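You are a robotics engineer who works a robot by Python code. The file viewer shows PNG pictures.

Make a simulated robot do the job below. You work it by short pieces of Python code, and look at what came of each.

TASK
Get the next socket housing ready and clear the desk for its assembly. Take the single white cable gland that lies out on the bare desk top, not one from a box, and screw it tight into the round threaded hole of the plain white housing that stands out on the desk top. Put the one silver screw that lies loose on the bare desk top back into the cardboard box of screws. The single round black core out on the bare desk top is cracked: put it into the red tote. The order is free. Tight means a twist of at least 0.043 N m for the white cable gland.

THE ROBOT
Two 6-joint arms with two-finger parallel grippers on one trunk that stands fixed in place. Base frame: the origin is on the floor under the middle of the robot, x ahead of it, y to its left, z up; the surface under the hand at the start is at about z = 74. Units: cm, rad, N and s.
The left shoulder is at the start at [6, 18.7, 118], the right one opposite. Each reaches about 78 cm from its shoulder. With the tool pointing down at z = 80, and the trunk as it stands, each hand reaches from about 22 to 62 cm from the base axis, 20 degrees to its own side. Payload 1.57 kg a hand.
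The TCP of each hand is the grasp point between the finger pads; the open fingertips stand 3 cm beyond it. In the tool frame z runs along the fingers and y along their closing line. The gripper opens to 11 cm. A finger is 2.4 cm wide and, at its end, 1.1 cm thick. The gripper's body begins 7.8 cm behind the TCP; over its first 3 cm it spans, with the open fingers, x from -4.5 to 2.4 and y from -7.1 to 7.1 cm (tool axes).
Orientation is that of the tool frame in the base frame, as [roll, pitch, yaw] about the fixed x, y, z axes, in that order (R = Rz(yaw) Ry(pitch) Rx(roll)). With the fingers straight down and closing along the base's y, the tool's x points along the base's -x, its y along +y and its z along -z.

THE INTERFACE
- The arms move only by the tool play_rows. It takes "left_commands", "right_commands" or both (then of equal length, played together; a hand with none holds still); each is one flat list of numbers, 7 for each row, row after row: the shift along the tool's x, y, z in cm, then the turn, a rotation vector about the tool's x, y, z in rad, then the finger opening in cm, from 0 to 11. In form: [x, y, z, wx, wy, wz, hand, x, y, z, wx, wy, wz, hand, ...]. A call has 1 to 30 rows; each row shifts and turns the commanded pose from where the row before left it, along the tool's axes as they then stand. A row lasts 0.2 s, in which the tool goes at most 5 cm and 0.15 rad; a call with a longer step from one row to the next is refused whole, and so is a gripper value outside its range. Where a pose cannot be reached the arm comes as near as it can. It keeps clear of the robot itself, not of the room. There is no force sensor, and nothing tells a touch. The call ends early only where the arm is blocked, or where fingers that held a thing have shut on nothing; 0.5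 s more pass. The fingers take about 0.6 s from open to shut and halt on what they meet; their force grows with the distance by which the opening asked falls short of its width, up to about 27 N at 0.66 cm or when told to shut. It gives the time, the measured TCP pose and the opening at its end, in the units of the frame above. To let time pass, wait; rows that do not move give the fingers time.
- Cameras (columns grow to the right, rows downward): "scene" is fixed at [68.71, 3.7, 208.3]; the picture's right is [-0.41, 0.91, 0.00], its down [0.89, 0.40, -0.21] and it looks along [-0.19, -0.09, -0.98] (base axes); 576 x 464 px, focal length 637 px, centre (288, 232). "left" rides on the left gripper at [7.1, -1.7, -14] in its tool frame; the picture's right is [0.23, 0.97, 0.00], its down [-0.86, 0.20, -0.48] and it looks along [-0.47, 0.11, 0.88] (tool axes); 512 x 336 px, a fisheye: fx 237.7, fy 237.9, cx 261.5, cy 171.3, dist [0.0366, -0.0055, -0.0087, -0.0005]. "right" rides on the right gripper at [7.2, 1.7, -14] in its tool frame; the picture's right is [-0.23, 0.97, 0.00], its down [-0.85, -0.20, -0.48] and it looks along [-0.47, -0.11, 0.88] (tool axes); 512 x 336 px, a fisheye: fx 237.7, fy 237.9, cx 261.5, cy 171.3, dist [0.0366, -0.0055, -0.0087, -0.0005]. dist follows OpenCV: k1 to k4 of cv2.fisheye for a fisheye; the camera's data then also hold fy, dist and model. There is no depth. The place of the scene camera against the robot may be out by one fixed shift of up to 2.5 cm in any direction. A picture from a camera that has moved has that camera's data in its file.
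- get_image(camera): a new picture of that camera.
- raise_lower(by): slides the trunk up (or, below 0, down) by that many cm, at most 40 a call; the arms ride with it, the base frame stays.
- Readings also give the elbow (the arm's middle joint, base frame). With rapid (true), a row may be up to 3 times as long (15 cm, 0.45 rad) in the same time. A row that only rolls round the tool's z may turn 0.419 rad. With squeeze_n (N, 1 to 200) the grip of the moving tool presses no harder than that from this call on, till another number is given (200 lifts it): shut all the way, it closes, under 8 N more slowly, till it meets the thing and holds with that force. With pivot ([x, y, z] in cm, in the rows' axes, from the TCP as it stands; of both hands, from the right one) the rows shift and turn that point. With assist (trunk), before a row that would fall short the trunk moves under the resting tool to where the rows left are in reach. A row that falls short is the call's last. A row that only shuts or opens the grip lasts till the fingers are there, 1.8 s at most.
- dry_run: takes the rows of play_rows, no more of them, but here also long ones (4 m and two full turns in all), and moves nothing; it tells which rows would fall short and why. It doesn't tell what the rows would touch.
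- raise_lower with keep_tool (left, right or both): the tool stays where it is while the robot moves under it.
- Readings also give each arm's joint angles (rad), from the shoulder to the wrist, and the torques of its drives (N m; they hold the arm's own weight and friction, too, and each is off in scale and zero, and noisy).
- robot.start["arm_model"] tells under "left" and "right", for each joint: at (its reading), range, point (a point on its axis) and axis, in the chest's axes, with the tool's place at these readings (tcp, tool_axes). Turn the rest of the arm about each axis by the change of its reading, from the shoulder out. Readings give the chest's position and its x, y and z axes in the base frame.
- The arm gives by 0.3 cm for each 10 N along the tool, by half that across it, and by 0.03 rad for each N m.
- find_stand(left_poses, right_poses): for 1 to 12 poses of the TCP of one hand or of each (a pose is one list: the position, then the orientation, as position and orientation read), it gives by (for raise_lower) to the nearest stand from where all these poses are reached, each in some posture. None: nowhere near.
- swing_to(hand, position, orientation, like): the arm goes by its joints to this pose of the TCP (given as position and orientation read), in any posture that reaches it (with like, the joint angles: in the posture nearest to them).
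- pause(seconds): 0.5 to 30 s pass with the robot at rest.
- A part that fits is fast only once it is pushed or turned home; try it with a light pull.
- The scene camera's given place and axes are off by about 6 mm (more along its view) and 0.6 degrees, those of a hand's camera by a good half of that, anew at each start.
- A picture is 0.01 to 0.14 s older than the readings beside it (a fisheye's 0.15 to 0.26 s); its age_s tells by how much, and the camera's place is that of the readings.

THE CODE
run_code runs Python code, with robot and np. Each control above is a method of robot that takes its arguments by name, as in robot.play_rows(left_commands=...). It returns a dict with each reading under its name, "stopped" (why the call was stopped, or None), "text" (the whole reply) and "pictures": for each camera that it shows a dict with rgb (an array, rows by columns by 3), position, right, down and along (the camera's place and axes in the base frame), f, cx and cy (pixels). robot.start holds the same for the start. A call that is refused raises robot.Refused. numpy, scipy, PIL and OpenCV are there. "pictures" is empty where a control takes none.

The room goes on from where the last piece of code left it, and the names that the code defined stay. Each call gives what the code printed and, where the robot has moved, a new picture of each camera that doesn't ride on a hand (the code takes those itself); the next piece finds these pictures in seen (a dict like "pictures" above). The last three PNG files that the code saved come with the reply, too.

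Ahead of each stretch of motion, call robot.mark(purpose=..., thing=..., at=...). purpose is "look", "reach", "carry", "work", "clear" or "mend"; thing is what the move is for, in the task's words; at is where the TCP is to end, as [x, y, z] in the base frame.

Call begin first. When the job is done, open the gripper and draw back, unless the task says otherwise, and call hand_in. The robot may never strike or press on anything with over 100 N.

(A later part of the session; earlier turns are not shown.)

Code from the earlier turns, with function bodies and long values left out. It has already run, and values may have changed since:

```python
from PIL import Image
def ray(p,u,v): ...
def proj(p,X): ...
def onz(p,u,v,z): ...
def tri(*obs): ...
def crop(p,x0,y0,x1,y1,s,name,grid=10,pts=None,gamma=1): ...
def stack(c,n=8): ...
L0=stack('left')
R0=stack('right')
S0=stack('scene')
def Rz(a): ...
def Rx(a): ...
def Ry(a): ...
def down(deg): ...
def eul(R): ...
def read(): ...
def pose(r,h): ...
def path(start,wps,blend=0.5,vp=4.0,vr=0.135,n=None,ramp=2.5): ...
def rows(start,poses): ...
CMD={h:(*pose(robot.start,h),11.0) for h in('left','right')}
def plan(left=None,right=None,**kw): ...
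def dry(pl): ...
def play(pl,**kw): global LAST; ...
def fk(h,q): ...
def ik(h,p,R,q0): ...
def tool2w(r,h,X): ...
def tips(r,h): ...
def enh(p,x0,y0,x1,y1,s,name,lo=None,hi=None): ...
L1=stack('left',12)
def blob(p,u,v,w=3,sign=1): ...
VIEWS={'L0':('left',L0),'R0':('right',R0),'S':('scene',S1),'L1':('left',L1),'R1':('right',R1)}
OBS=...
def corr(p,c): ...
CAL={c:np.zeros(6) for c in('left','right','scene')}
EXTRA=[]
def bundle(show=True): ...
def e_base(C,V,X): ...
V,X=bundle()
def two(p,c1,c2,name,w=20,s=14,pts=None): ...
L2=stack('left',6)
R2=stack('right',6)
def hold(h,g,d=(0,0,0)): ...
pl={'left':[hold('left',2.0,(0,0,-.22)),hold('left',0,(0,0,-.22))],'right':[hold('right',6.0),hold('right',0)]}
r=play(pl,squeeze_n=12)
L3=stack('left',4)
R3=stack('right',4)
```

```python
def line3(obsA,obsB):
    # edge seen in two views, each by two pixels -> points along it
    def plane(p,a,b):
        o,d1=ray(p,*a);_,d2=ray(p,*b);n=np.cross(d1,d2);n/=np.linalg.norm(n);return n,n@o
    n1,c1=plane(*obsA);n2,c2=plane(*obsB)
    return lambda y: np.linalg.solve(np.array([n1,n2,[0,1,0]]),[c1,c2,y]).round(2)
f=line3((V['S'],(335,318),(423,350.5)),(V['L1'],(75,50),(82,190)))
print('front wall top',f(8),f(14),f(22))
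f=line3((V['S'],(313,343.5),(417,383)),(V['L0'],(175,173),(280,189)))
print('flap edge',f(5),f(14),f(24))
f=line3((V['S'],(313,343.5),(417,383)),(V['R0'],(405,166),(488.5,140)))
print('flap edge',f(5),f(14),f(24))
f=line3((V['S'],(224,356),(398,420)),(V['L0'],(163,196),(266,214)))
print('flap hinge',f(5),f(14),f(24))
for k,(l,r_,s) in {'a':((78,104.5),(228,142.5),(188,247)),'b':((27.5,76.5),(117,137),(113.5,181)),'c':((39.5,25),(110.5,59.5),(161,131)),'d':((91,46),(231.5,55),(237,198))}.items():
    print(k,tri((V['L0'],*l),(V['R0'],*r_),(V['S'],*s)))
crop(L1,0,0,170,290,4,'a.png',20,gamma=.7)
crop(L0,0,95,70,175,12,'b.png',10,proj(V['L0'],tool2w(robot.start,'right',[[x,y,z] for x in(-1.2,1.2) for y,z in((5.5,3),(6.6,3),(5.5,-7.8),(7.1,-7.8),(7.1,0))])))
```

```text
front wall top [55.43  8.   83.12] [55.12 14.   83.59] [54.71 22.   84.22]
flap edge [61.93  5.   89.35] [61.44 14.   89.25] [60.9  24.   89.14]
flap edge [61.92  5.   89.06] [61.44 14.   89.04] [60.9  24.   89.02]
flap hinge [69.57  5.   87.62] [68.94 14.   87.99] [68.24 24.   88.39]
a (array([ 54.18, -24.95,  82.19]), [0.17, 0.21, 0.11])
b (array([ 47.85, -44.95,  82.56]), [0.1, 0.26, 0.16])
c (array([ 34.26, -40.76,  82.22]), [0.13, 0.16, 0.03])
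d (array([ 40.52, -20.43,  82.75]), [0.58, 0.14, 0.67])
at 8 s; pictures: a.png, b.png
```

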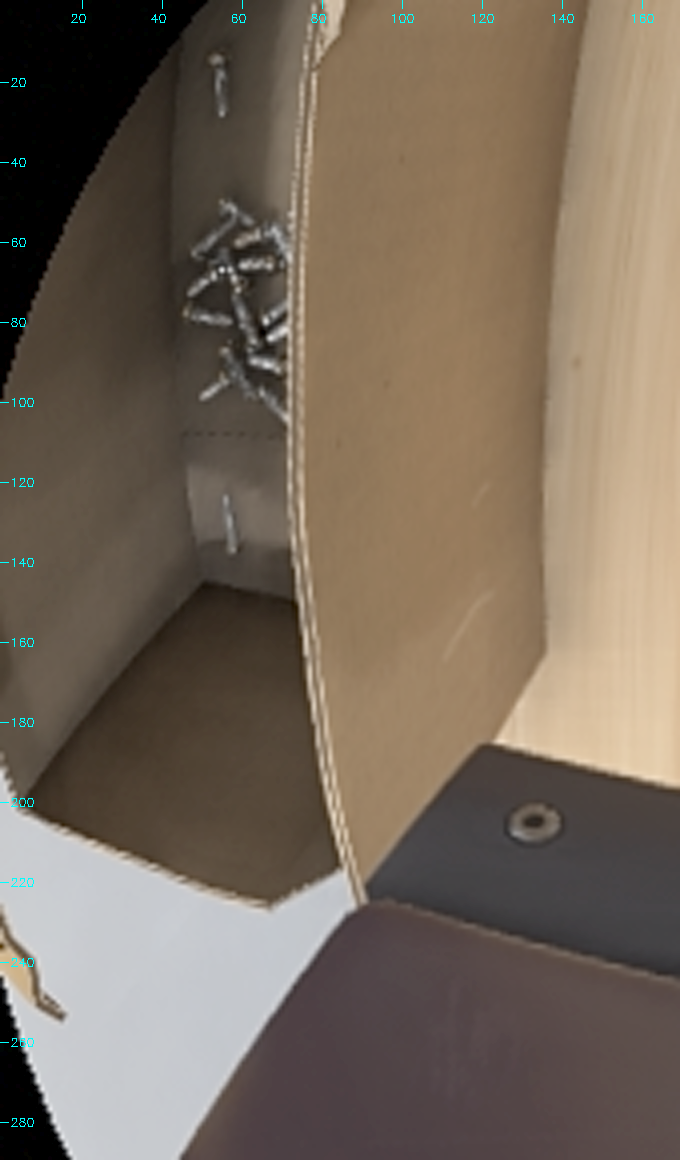

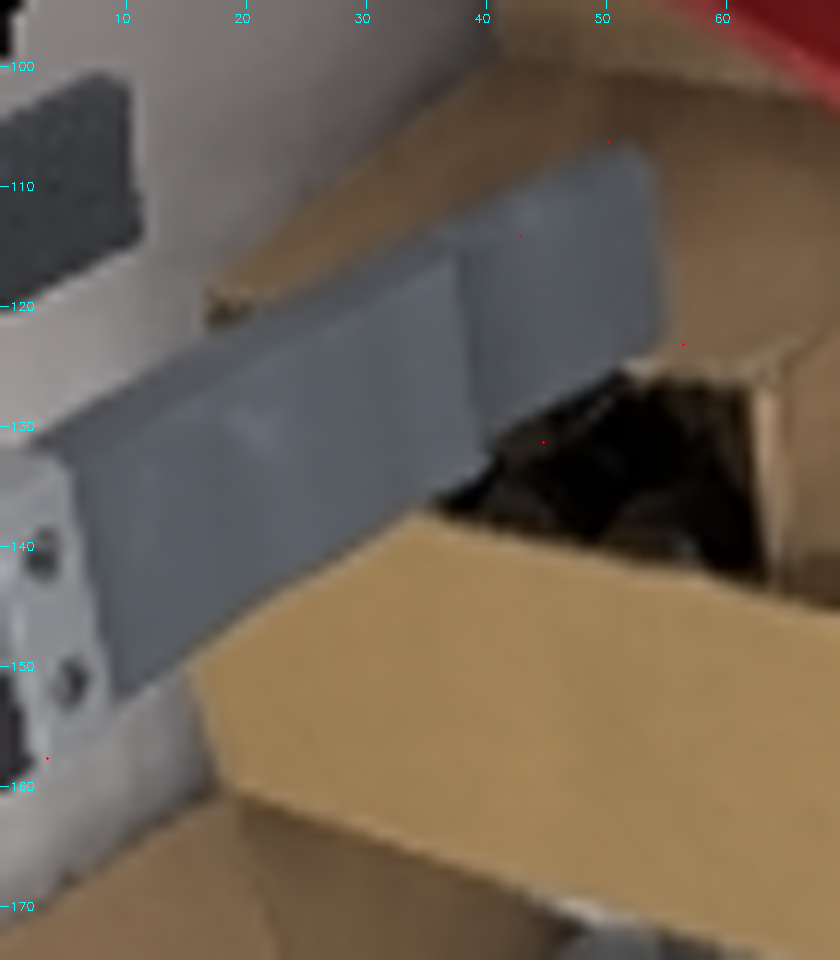

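```python
pl=plan(left=[([43.5,16.6,91],down(97),0),([58.35,14.5,91],down(93),0),([58.35,14.5,83.3],down(93),0)],
        right=[([43.0,-9.6,89.5],down(90),0),([44.7,-31.3,89.5],down(90),0),([44.7,-31.3,78.35],down(90),0)],vp=3.5,blend=.45)
dry(pl)
robot.mark(purpose='carry',thing='black core to the red tote (right hand), silver screw to the box of screws (left hand)',at=[44.6,-31.5,78.3])
r=play(pl); r4=r
L4=stack('left',4);R4=stack('right',4)
crop(L4,0,0,512,336,2.5,'a.png',50,gamma=.8);crop(R4,0,0,512,336,2.5,'b.png',50);crop(L4,200,70,330,190,8,'c.png',10,gamma=.7)
```

```text
16 rows every row is in reach
time: 12.3
left_position: [58.32, 14.46, 83.4]
left_orientation: [-3.141, 0.003, -1.516]
left_finger_gap: 0.6
left_joint angles: [-0.082, 1.471, 0.0, 0.625, -0.005, 1.042, 1.709]
left_joint torques: [-0.06, -15.63, 0.0, -4.24, 0.16, -0.1, -0.05]
left_elbow: [34.72, 16.22, 117.61]
right_position: [44.44, -31.47, 78.57]
right_orientation: [-3.142, -0.006, -1.57]
right_finger_gap: 4.23
right_joint angles: [0.318, 1.208, 0.0, 1.56, -0.01, 0.372, -1.88]
right_joint torques: [-1.49, -13.37, 0.06, -2.67, -0.05, -0.13, 0.21]
right_elbow: [32.27, -28.01, 125.06]
left joints allow a turn about the tool's z of: [4.712, -1.222]
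right joints allow a turn about the tool's z of: [4.887, -1.047]
trunk travel left (down, up): [-70.8, 28.2]
chest position: [0.29, -0.17, 118.08]
chest axes: [[1.0, 0.0, -0.0023], [0.0, 1.0, 0.0006], [0.0023, -0.0006, 1.0]]
left err [-0.03 -0.04  0.1 ] [ 0.003  -0.0004  0.0024]
right err [-0.26 -0.17  0.22] [-0.006   0.0004  0.0008]
at 12 s; pictures: scene, a.png, b.png, c.png
```

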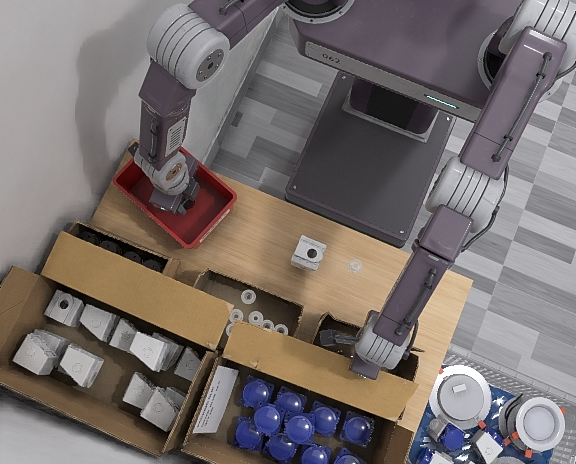

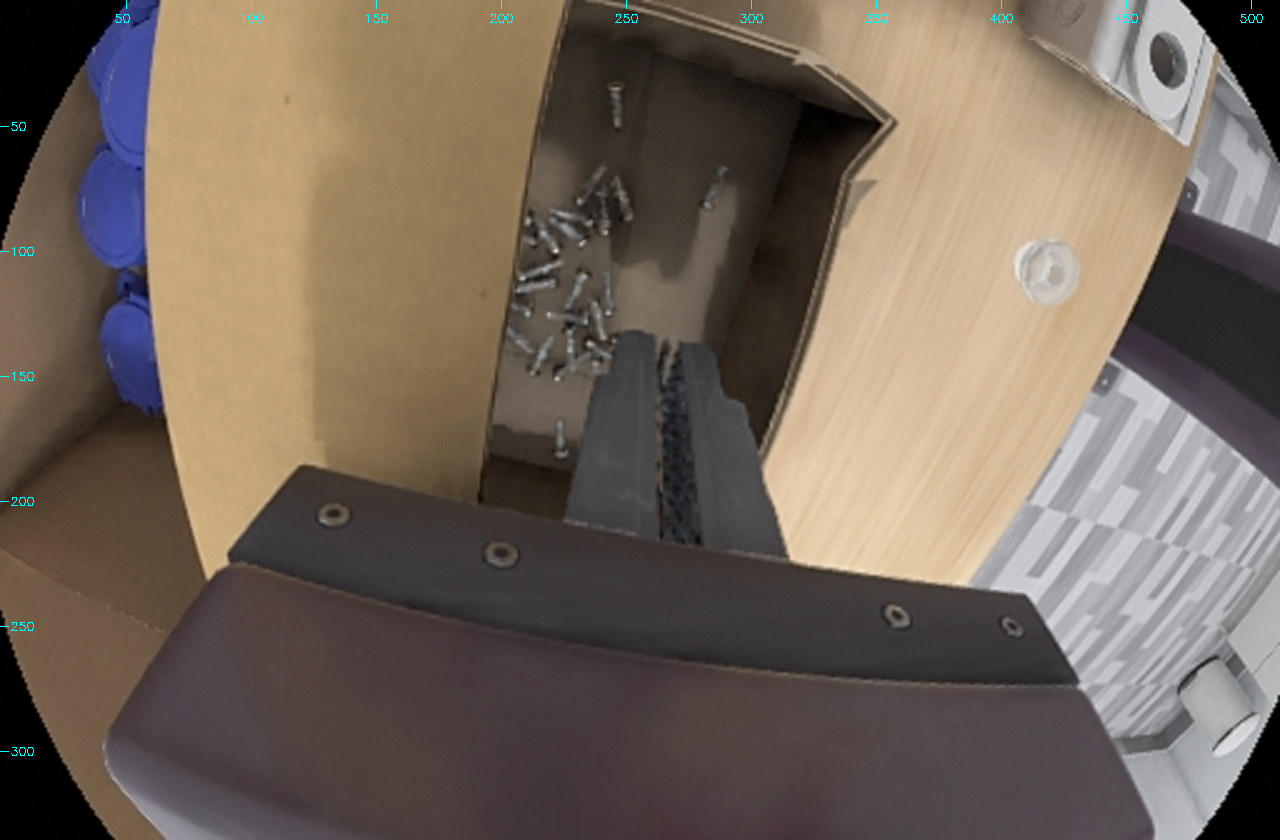

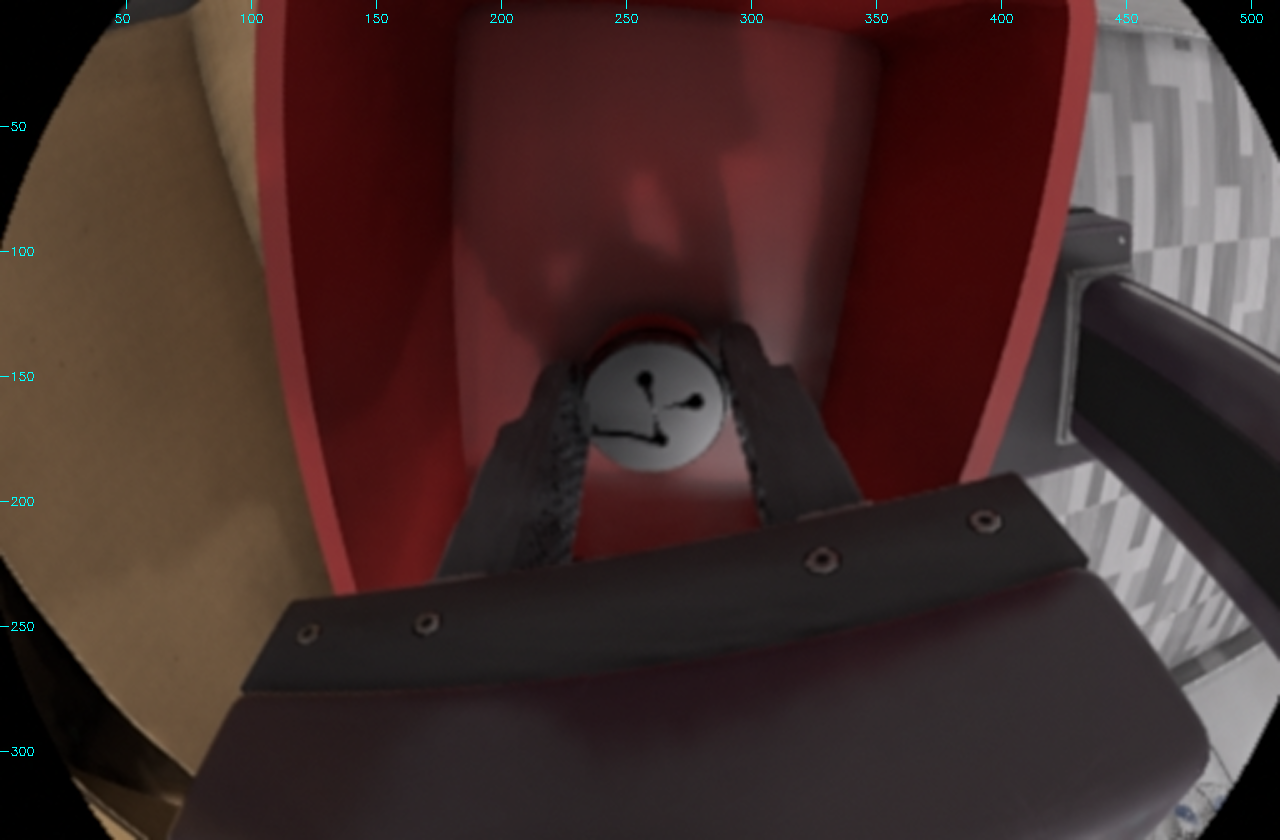

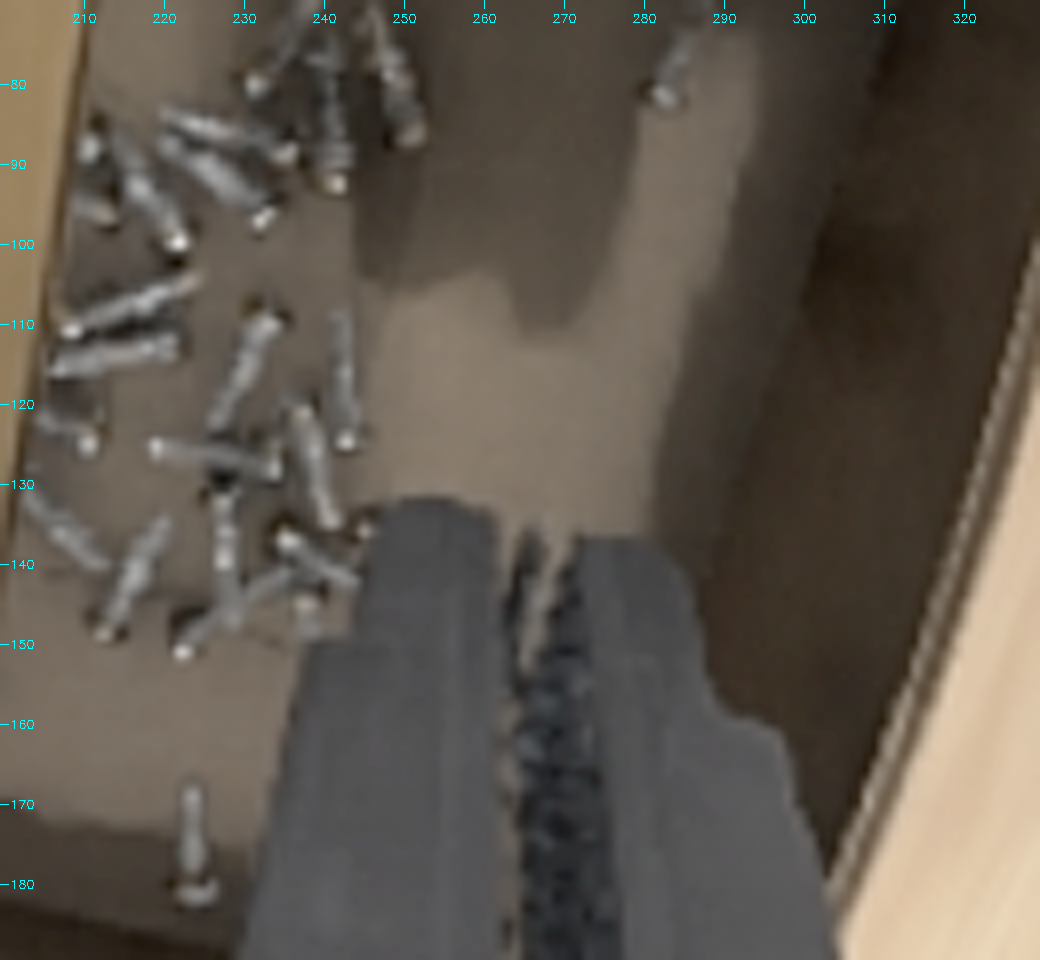

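```python
pl={'left':[hold('left',0,(0,0,-.5)),hold('left',1.6,(0,0,-.5))],'right':[hold('right',0,(0,0,-.5)),hold('right',5.6,(0,0,-.5))]}
r=play(pl); r5=r
L5=stack('left',10);R5=stack('right',4)
crop(L5,180,20,380,200,5,'a.png',10,gamma=.7);crop(R5,0,0,512,336,2,'b.png',50);crop(L5,395,0,500,130,8,'c.png',10)
```

```text
time: 13.3
left_position: [58.39, 14.41, 82.87]
left_orientation: [3.141, 0.002, -1.516]
left_finger_gap: 1.59
left_joint angles: [-0.082, 1.489, 0.0, 0.604, -0.002, 1.047, 1.707]
left_joint torques: [-0.15, -15.03, 0.16, -4.38, 0.1, 0.01, -0.05]
left_elbow: [34.52, 16.31, 117.13]
right_position: [44.39, -31.44, 78.07]
right_orientation: [3.14, -0.004, -1.57]
right_finger_gap: 5.56
right_joint angles: [0.318, 1.222, 0.0, 1.548, -0.01, 0.37, -1.88]
right_joint torques: [-1.48, -13.58, 0.1, -2.61, -0.06, -0.12, 0.21]
right_elbow: [32.65, -27.53, 124.46]
left joints allow a turn about the tool's z of: [4.712, -1.222]
right joints allow a turn about the tool's z of: [4.887, -1.047]
trunk travel left (down, up): [-70.8, 28.2]
chest position: [0.28, -0.17, 118.08]
chest axes: [[1.0, 0.0, -0.0022], [0.0, 1.0, 0.0006], [0.0022, -0.0006, 1.0]]
left err [ 0.04 -0.09  0.07] [0.002  0.0007 0.0024]
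right err [-0.31 -0.14  0.22] [-0.004   0.0016  0.0008]
at 13 s; pictures: scene, a.png, b.png, c.png
```

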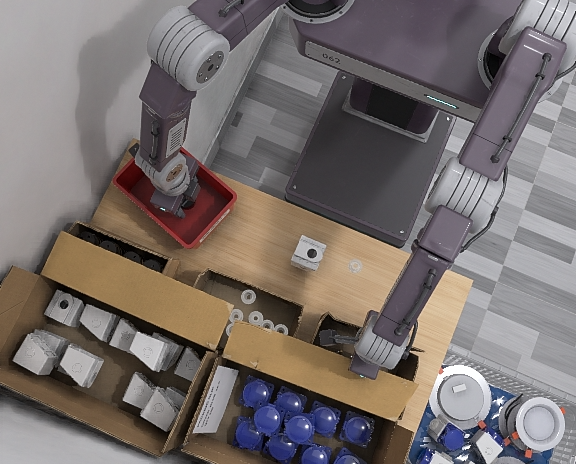

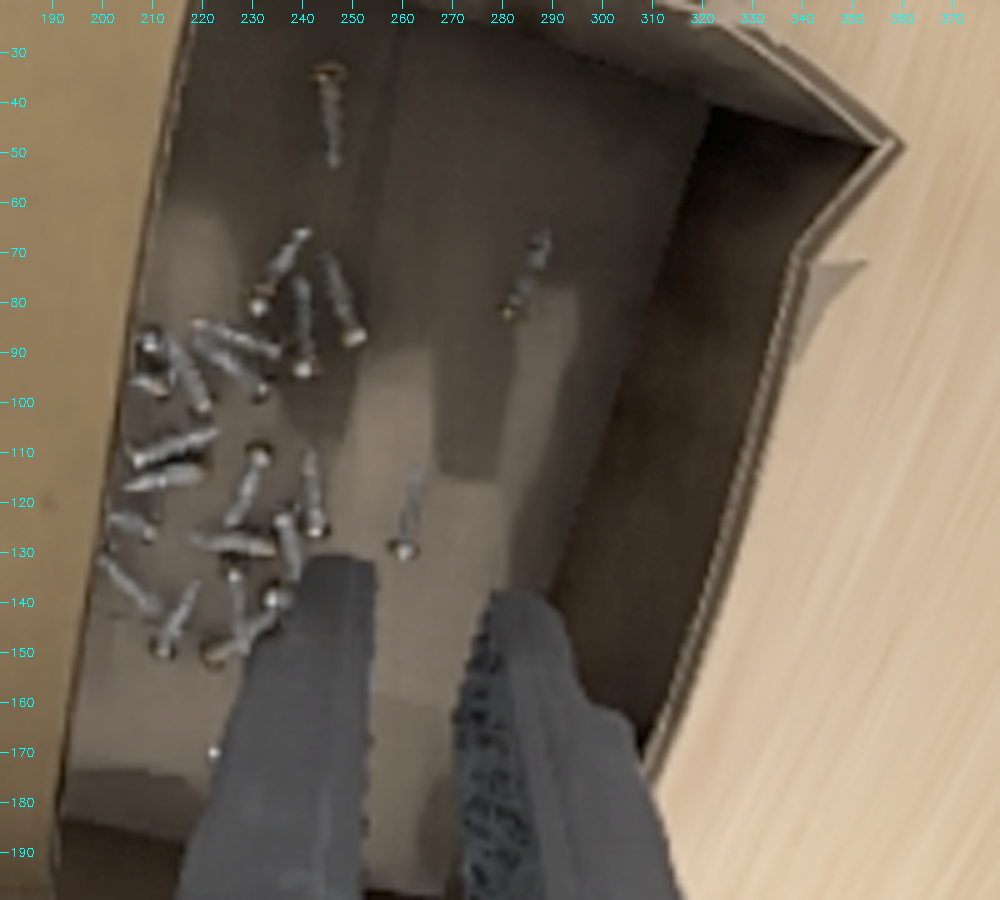

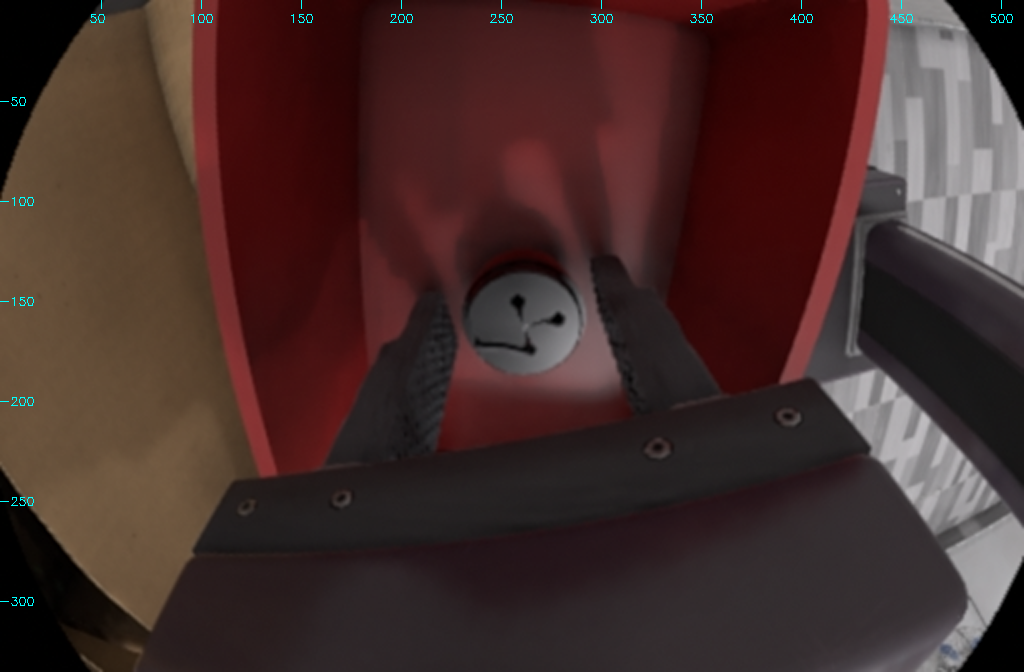

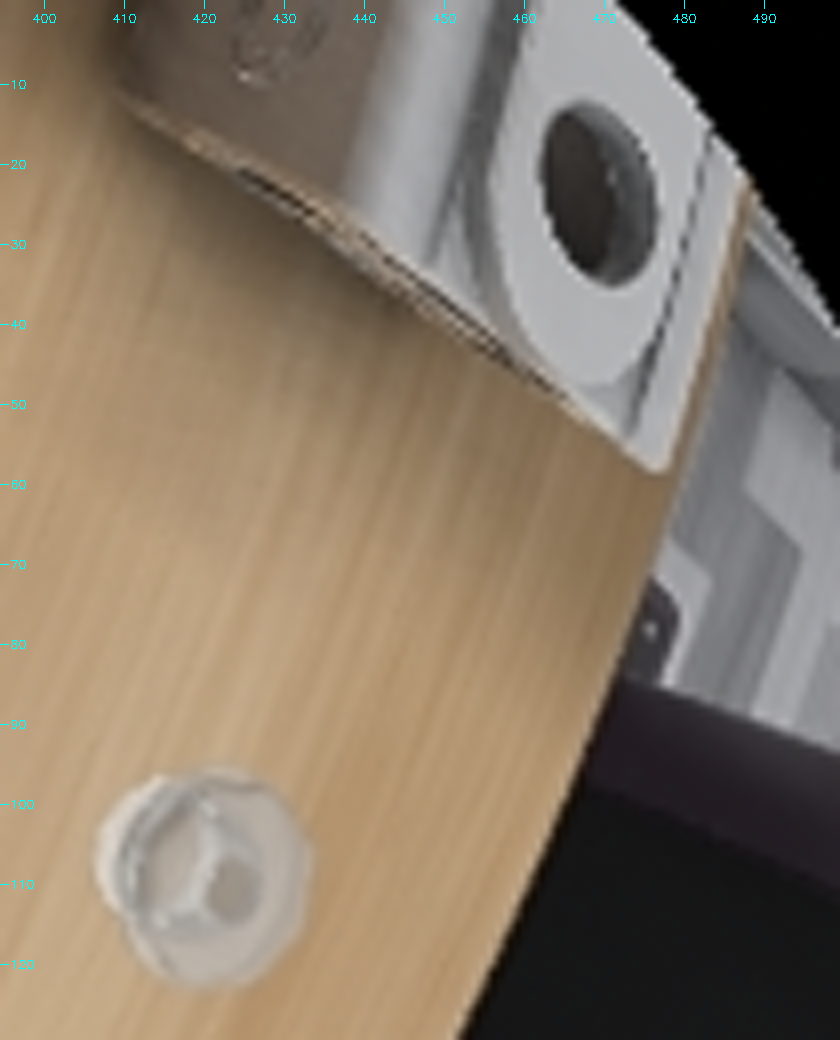

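```python
VIEWS['L5']=('left',L5); VIEWS['L2']=('left',L2); VIEWS['R2']=('right',R2); VIEWS['R5']=('right',R5)
OBS['hole']['L5']=(469.3,23.6)
OBS['hc2']['L5']=(477.5,58.8,.7)
OBS['bBR']['L5']=blob(L5,475.7,78,2)+(.6,)
OBS['bBL']['L5']=blob(L5,442.5,152.5,2)+(.6,)
OBS['bBR']['R5']=blob(R5,449,96,2)
OBS['bFL']['R2']=blob(R2,351,147.6)
OBS['shead']['L2']=(260,151.8,.6);OBS['stip']['L2']=(263.7,131.5,.6)
OBS['core']['R2']=(260.8,162.3,.6)
V,X=bundle()
def circ(c,r,z,n=36,a0=0):
    a=a0+np.arange(n)*2*np.pi/n; return np.stack([c[0]+r*np.cos(a),c[1]+r*np.sin(a),np.full(n,z)],1)
G=X['gland']
def gm(G): return np.vstack([circ(G,.95,74.0),circ(G,1.55,75.5),circ(G,1.55,76.2)])
crop(L5,398,88,444,130,20,'a.png',10,proj(V['L5'],gm(G)))
crop(L2,255,0,325,60,14,'b.png',10,proj(V['L2'],gm(G)))
enh(L5,398,88,444,130,20,'c.png',120,215)
for uv in [(271,11),(262,16),(258,30),(265,41),(278,44),(290,38),(293,26),(287,14)]:
    d=onz(V['L1'],*uv,G[2])-G; print(np.hypot(*d[:2]).round(2),(np.degrees(np.arctan2(d[1],d[0]))%45).round(1))
```

```text
cost 31.96017154837567
left [-0.153   0.0636  0.0766 -0.0045  0.0043 -0.0024] [0.075 0.098 0.162 0.002 0.002 0.001]
right [ 0.024  -0.0031 -0.0615  0.0008  0.0057 -0.0016] [0.078 0.113 0.167 0.002 0.002 0.002]
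scene [ 0.3506 -1.7439  1.2115 -0.0061 -0.0053  0.0098] [0.234 0.267 0.404 0.002 0.002 0.002]
hole [45.1  -2.03 80.4 ] [0.06 0.06 0.18] {'L0': [-0.3, -0.2], 'R0': [0.1, -0.1], 'S': [0.2, 0.1], 'L5': [-0.1, -0.1]}
gland [43.11  7.06 75.83] [0.05 0.06 0.21] {'L0': [0.1, -0.0], 'R0': [-0.0, -0.1], 'S': [0.1, -0.1], 'L1': [-0.1, -0.1]}
shead [42.1  17.11 74.68] [0.06 0.07 0.23] {'L0': [-0.0, 0.0], 'R0': [-0.0, -0.3], 'S': [-0.2, 0.0], 'L1': [0.1, -0.1], 'L2': [-0.4, 0.2]}
stip [42.36 15.56 74.29] [0.05 0.07 0.24] {'L0': [0.2, 0.1], 'R0': [0.0, 0.4], 'S': [-0.3, 0.2], 'L1': [0.1, 0.1], 'L2': [0.4, -0.1]}
core [42.78 -9.23 76.76] [0.05 0.06 0.21] {'L0': [-0.0, -0.4], 'R0': [-0.2, 0.2], 'S': [0.2, 0.2], 'R1': [0.1, -0.3], 'R2': [-0.4, 0.7]}
hc1 [42.25 -5.45 79.95] [0.05 0.06 0.19] {'L0': [0.1, -0.3], 'R0': [0.2, 0.2], 'S': [-0.1, -0.1], 'R1': [-0.0, -0.0]}
hc2 [42.27  0.09 79.82] [0.06 0.06 0.19] {'L0': [-0.4, 0.4], 'R0': [-0.1, -0.1], 'S': [0.3, -0.3], 'L5': [-0.6, 0.3]}
hc3 [47.92  0.09 79.92] [0.06 0.07 0.21] {'L0': [-0.0, -0.1], 'R0': [0.1, -0.1], 'S': [-0.2, 0.2]}
hc4 [47.96 -5.45 79.92] [0.06 0.07 0.22] {'L0': [0.2, 0.5], 'R0': [-0.1, -0.2], 'S': [-0.1, -0.3]}
bFR [ 19.12 -17.02  24.23] [0.08 0.08 0.28] {'S': [-0.3, -0.0], 'R1': [-0.1, 0.4]}
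bFL [19.17 17.   24.22] [0.06 0.06 0.26] {'S': [0.5, 0.1], 'R1': [-0.0, -0.1], 'L0': [0.3, 0.0], 'R2': [0.1, -0.1]}
bBL [-19.15  17.13  24.18] [0.09 0.08 0.27] {'S': [-0.2, 0.1], 'R1': [-0.0, -0.3], 'L1': [-0.0, -0.2], 'L5': [1.9, 1.0]}
bBR [-19.2  -17.02  24.26] [0.09 0.07 0.26] {'S': [-0.0, -0.2], 'R1': [-0.0, 0.1], 'L1': [-0.3, -0.1], 'L5': [-0.4, -0.2], 'R5': [0.1, 0.0]}
1.43 28.8
1.45 17.5
1.43 22.5
1.42 21.8
1.39 21.9
1.45 22.7
1.41 20.5
1.47 20.7
at 13 s; pictures: a.png, b.png, c.png
```

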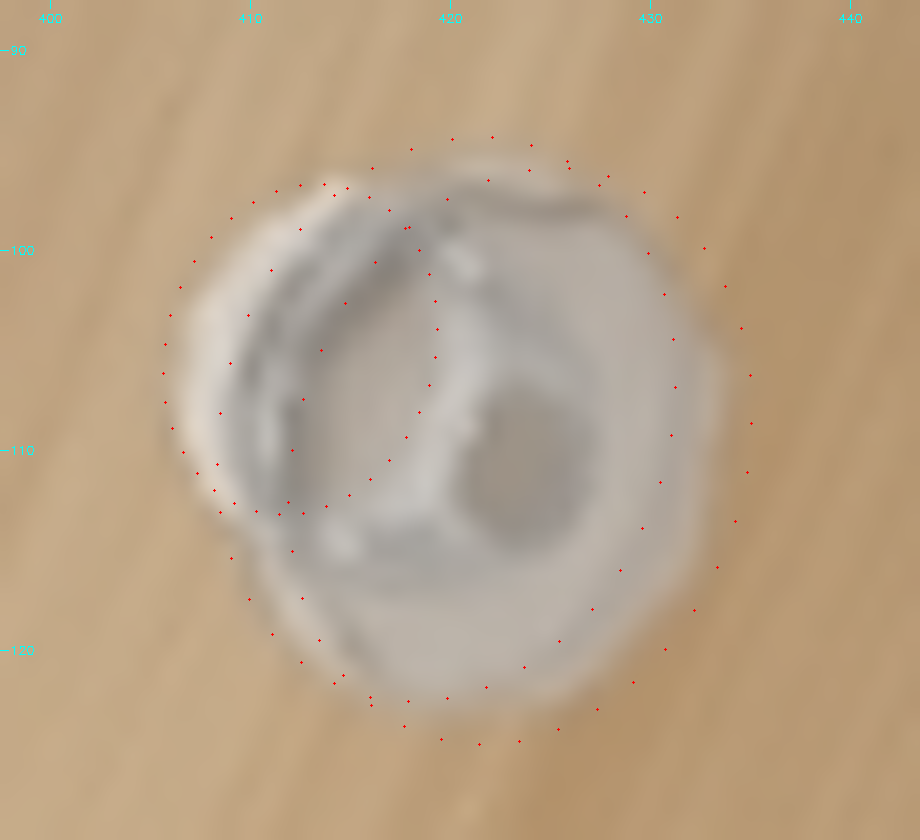

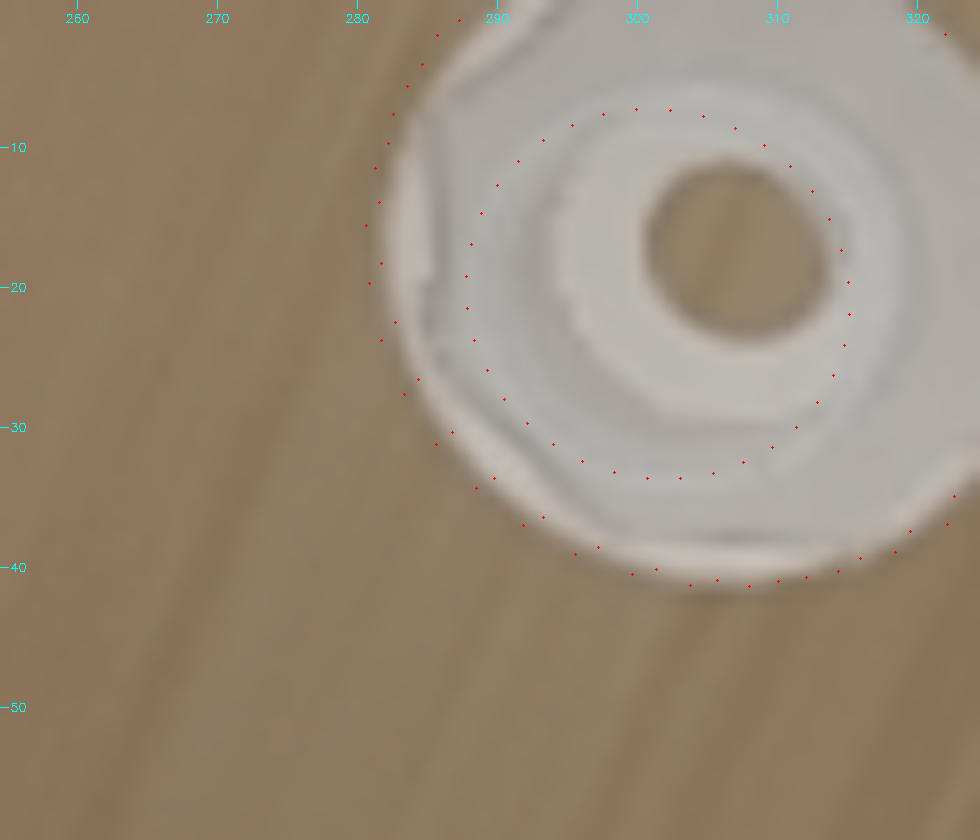

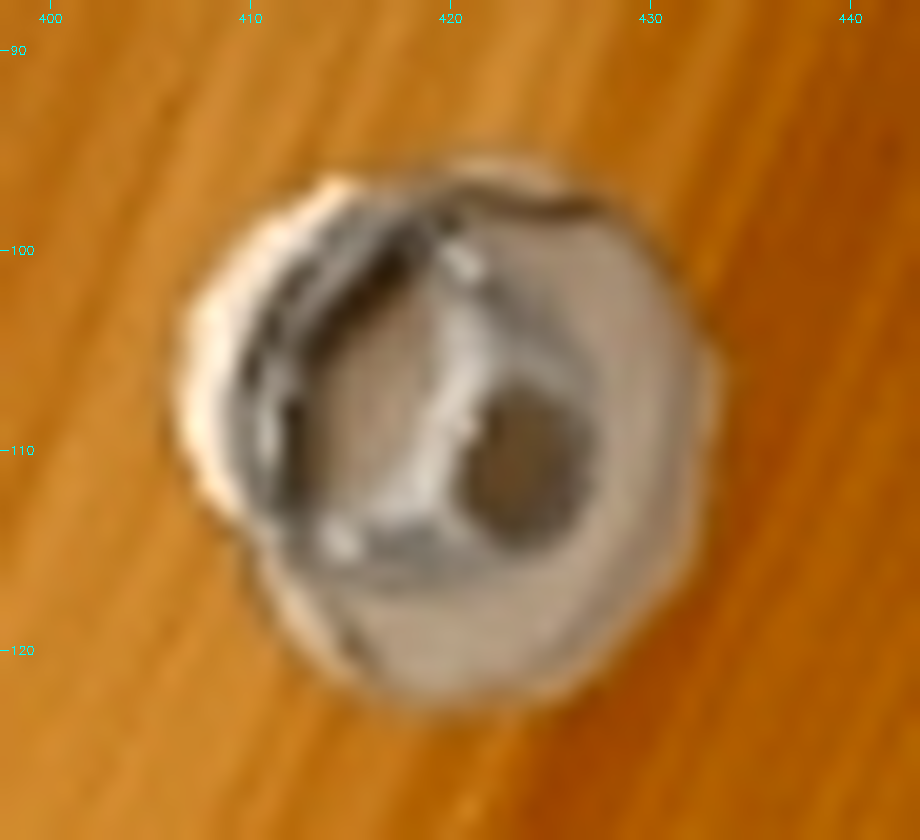

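```python
def tilt(d): return Rx(np.radians(-d))@down(90)
Rhold=tilt(70)
pl=plan(left=[([58.35,14.5,91],down(93),1.6),([46,19,89],tilt(38),6),([45.25,17.5,79.5],Rhold,8)],
        right=[([44.7,-31.3,89.5],down(90),5.6),([43.35,6.2,88.5],down(150),4.8),([43.35,7.2,81.0],down(157),4.6)],vp=3.8,blend=.45)
dry(pl)
def cloud(h,ps):
    p,R,g=ps; s=-1 if h=='left' else 1
    a=[[x,y,z] for x in(-2.4,2.4) for y in np.linspace(-7.1,7.1,7) for z in(-7.8,-11,-14)]+[[x,k*(g/2+1.6),z] for x in(-1.2,1.2) for k in(-1,1) for z in np.linspace(-7.8,3,6)]
    a+=[[x,s*y,z] for x in(6,10) for y in(0,3.8) for z in(-13,-17.5)]+[[-6.5,y,z] for y in(-2,2) for z in(-11,-14)]+[[5*np.cos(t),5*np.sin(t),z] for t in np.arange(0,6.2,.6) for z in(-17,-21,-25,-29)]
    return p+np.array(a)@R.T
from scipy.spatial.distance import cdist
for a,b in zip(pl['left'],pl['right']):
    A,B=cloud('left',a),cloud('right',b); low=A[A[:,2]<85]
    print(a[0].round(1),round(a[2],1),b[0].round(1),cdist(A,B).min().round(1),A[:,2].min().round(1),(low[:,0].min().round(1),low[:,0].max().round(1)) if len(low) else None)
print(ik('left',np.array([45.25,17.5,79.5]),Rhold,[0.07,1.77,0,1.03,1.37,1.23,0.37]))
```

```text
18 rows every row is in reach
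[58.4 14.5 83.3] 1.6 [ 44.7 -31.3  78.6] 32.0 80.3 (np.float64(55.9), np.float64(60.8))
[58.4 14.5 85. ] 1.6 [ 44.7 -31.3  80.8] 31.9 82.0 (np.float64(55.9), np.float64(60.8))
[58.3 14.5 87.7] 1.6 [ 44.7 -31.3  84.4] 31.8 84.7 (np.float64(55.9), np.float64(60.8))
[57.9 14.7 89.7] 1.8 [ 44.7 -30.6  87.3] 31.4 86.7 None
[56.8 15.1 90.6] 2.2 [ 44.6 -28.7  89. ] 30.4 87.5 None
[55.1 15.7 90.5] 2.8 [ 44.5 -25.5  89.3] 28.7 87.3 None
[53.3 16.3 90.2] 3.4 [ 44.4 -21.9  89.2] 26.9 87.0 None
[51.5 17.  89.9] 4.0 [ 44.2 -18.2  89.2] 25.2 86.6 None
[49.7 17.6 89.6] 4.7 [ 44.1 -14.6  89.1] 23.6 86.3 None
[48.3 18.1 89. ] 5.3 [ 44. -11.  89.] 21.8 85.8 None
[47.1 18.4 88.2] 5.8 [43.8 -7.3 88.9] 19.6 85.1 None
[46.3 18.5 87.1] 6.3 [43.7 -3.7 88.8] 16.1 84.1 (np.float64(41.6), np.float64(51.0))
[45.8 18.5 85.7] 6.7 [43.6 -0.1 88.7] 12.4 82.8 (np.float64(40.9), np.float64(50.7))
[45.6 18.2 84.1] 7.0 [43.4  3.5 88.5] 8.9 81.4 (np.float64(40.5), np.float64(50.7))
[45.5 18.  82.5] 7.4 [43.4  6.  87.1] 6.6 79.9 (np.float64(38.4), np.float64(52.6))
[45.4 17.7 80.8] 7.7 [43.4  6.8 83.9] 5.4 78.5 (np.float64(38.3), np.float64(52.5))
[45.3 17.6 79.8] 7.9 [43.4  7.1 81.7] 5.3 77.6 (np.float64(38.2), np.float64(52.4))
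[45.2 17.5 79.5] 8.0 [43.4  7.2 81. ] 5.1 77.2 (np.float64(38.2), np.float64(52.4))
(array([0.5 , 1.97, 0.  , 0.41, 0.97, 1.63, 0.65]), np.float64(0.0))
at 13 s; pictures: scene
```

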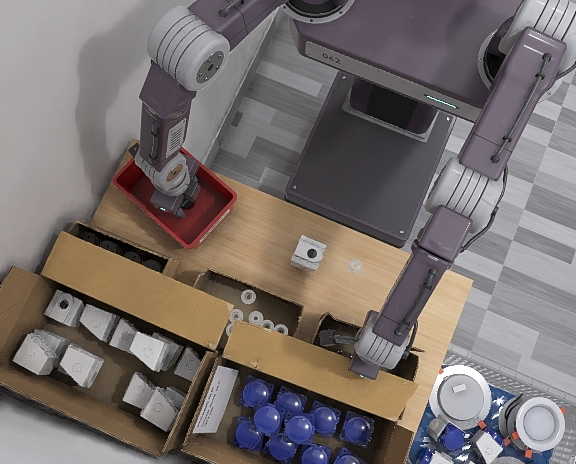

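```python
pl=plan(left=[([58.35,14.5,91],down(93),1.6),([46,19,89],tilt(38),6),([45.25,17.8,79.8],tilt(64),8)],
        right=[([44.7,-31.3,89.5],down(90),5.6),([43.35,6.2,88.5],down(150),4.8),([43.35,7.2,81.0],down(157),4.6)],vp=3.8,blend=.45)
dry(pl)
robot.mark(purpose='reach',thing='white cable gland (right hand), white housing (left hand)',at=[43.1,7.1,78.5])
r=play(pl); r6=r
L6=stack('left',10);R6=stack('right',10)
crop(L6,0,0,512,336,2.5,'a.png',50);crop(R6,0,0,512,336,2.5,'b.png',50)
```

```text
18 rows every row is in reach
time: 17.8
left_position: [45.24, 17.84, 79.8]
left_orientation: [3.133, -1.119, -1.57]
left_finger_gap: 7.97
left_joint angles: [0.489, 1.754, 0.0, 0.792, 0.925, 1.447, 0.522]
left_joint torques: [-0.33, -12.76, 0.1, -2.87, 0.7, 0.91, 0.0]
left_elbow: [30.28, 31.64, 109.45]
right_position: [43.06, 7.21, 81.0]
right_orientation: [3.14, -0.005, -0.4]
right_finger_gap: 4.64
right_joint angles: [-0.613, 1.237, 0.0, 1.302, -0.01, 0.6, -2.121]
right_joint torques: [-1.45, -14.48, 0.07, -3.36, -0.07, -0.14, 0.22]
right_elbow: [28.96, -2.57, 124.4]
left joints allow a turn about the tool's z of: [3.491, -2.443]
right joints allow a turn about the tool's z of: [5.061, -0.873]
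trunk travel left (down, up): [-70.8, 28.2]
chest position: [0.22, 0.13, 117.98]
chest axes: [[1.0, 0.0, -0.0018], [0.0, 1.0, -0.0014], [0.0018, 0.0014, 1.0]]
left err [-0.01  0.04  0.  ] [-0.002   0.0038 -0.0069]
right err [-0.29  0.01  0.  ] [-0.0034 -0.004   0.0014]
at 18 s; pictures: scene, a.png, b.png
```

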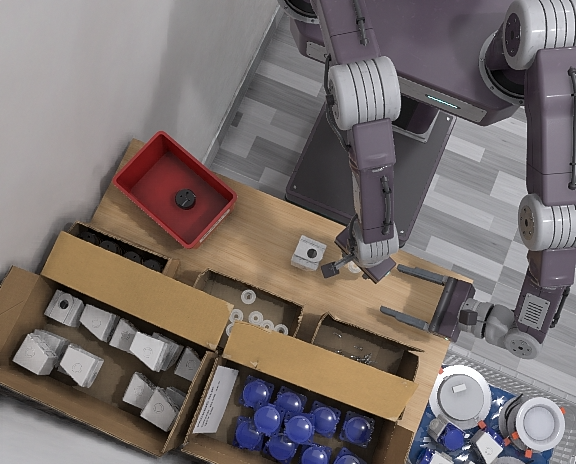

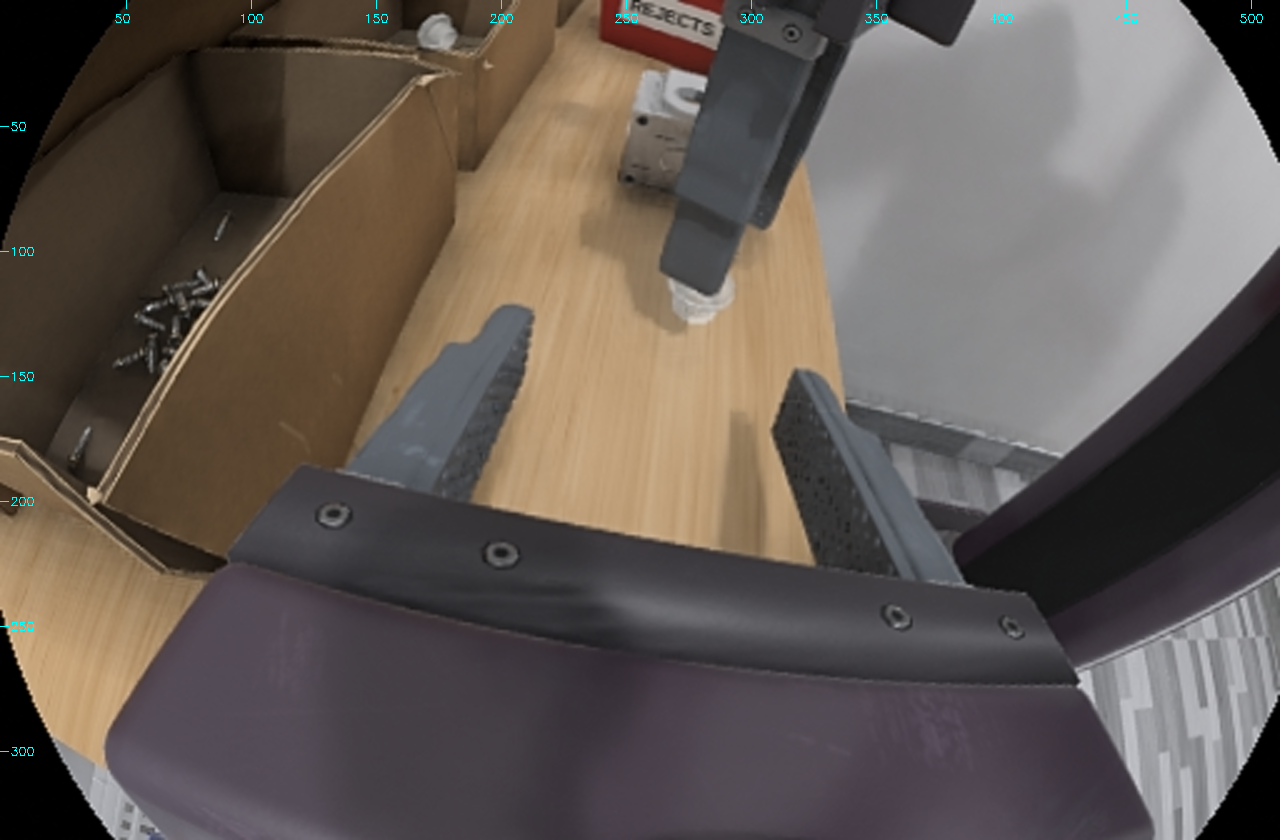

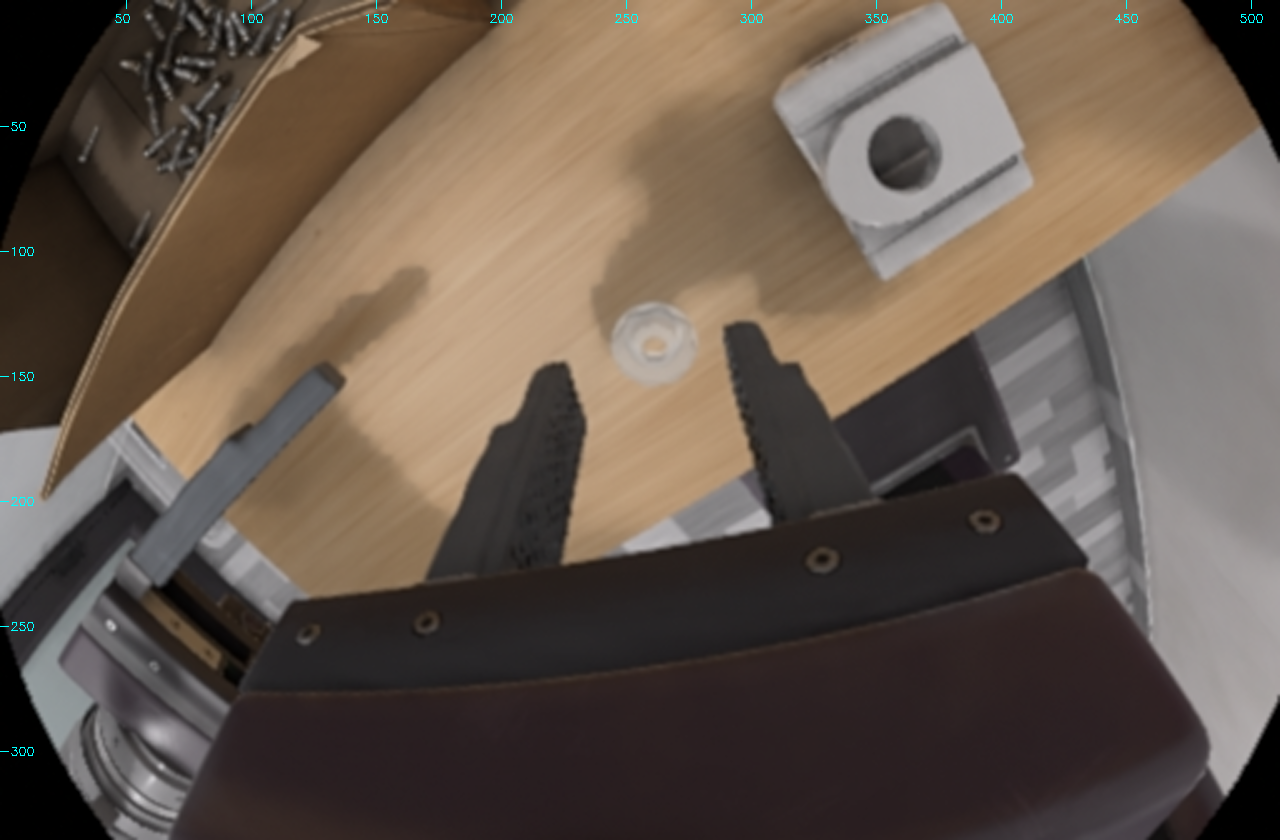

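```python
l6,r6c=corr(L6,CAL['left']),corr(R6,CAL['right'])
def gm(G,dz=0): return np.vstack([circ(G,.95,74.05+dz,24),circ(G,1.5,75.4+dz,24),circ(G,1.47,76.1+dz,8,np.radians(22+22.5)),circ(G,.45,76.1+dz,12)])
H=X['hole']; hm=np.vstack([circ(H,1.0,H[2],24)]+[X[k] for k in('hc1','hc2','hc3','hc4')])
crop(L6,240,20,320,140,9,'a.png',10,proj(l6,np.vstack([gm(G),hm,tips(r6,'right')])))
crop(R6,236,112,288,162,18,'b.png',10,proj(r6c,gm(G)),gamma=1.3)
crop(R6,300,0,420,120,9,'c.png',10,proj(r6c,hm))
```

```text
at 18 s; pictures: a.png, b.png, c.png
```

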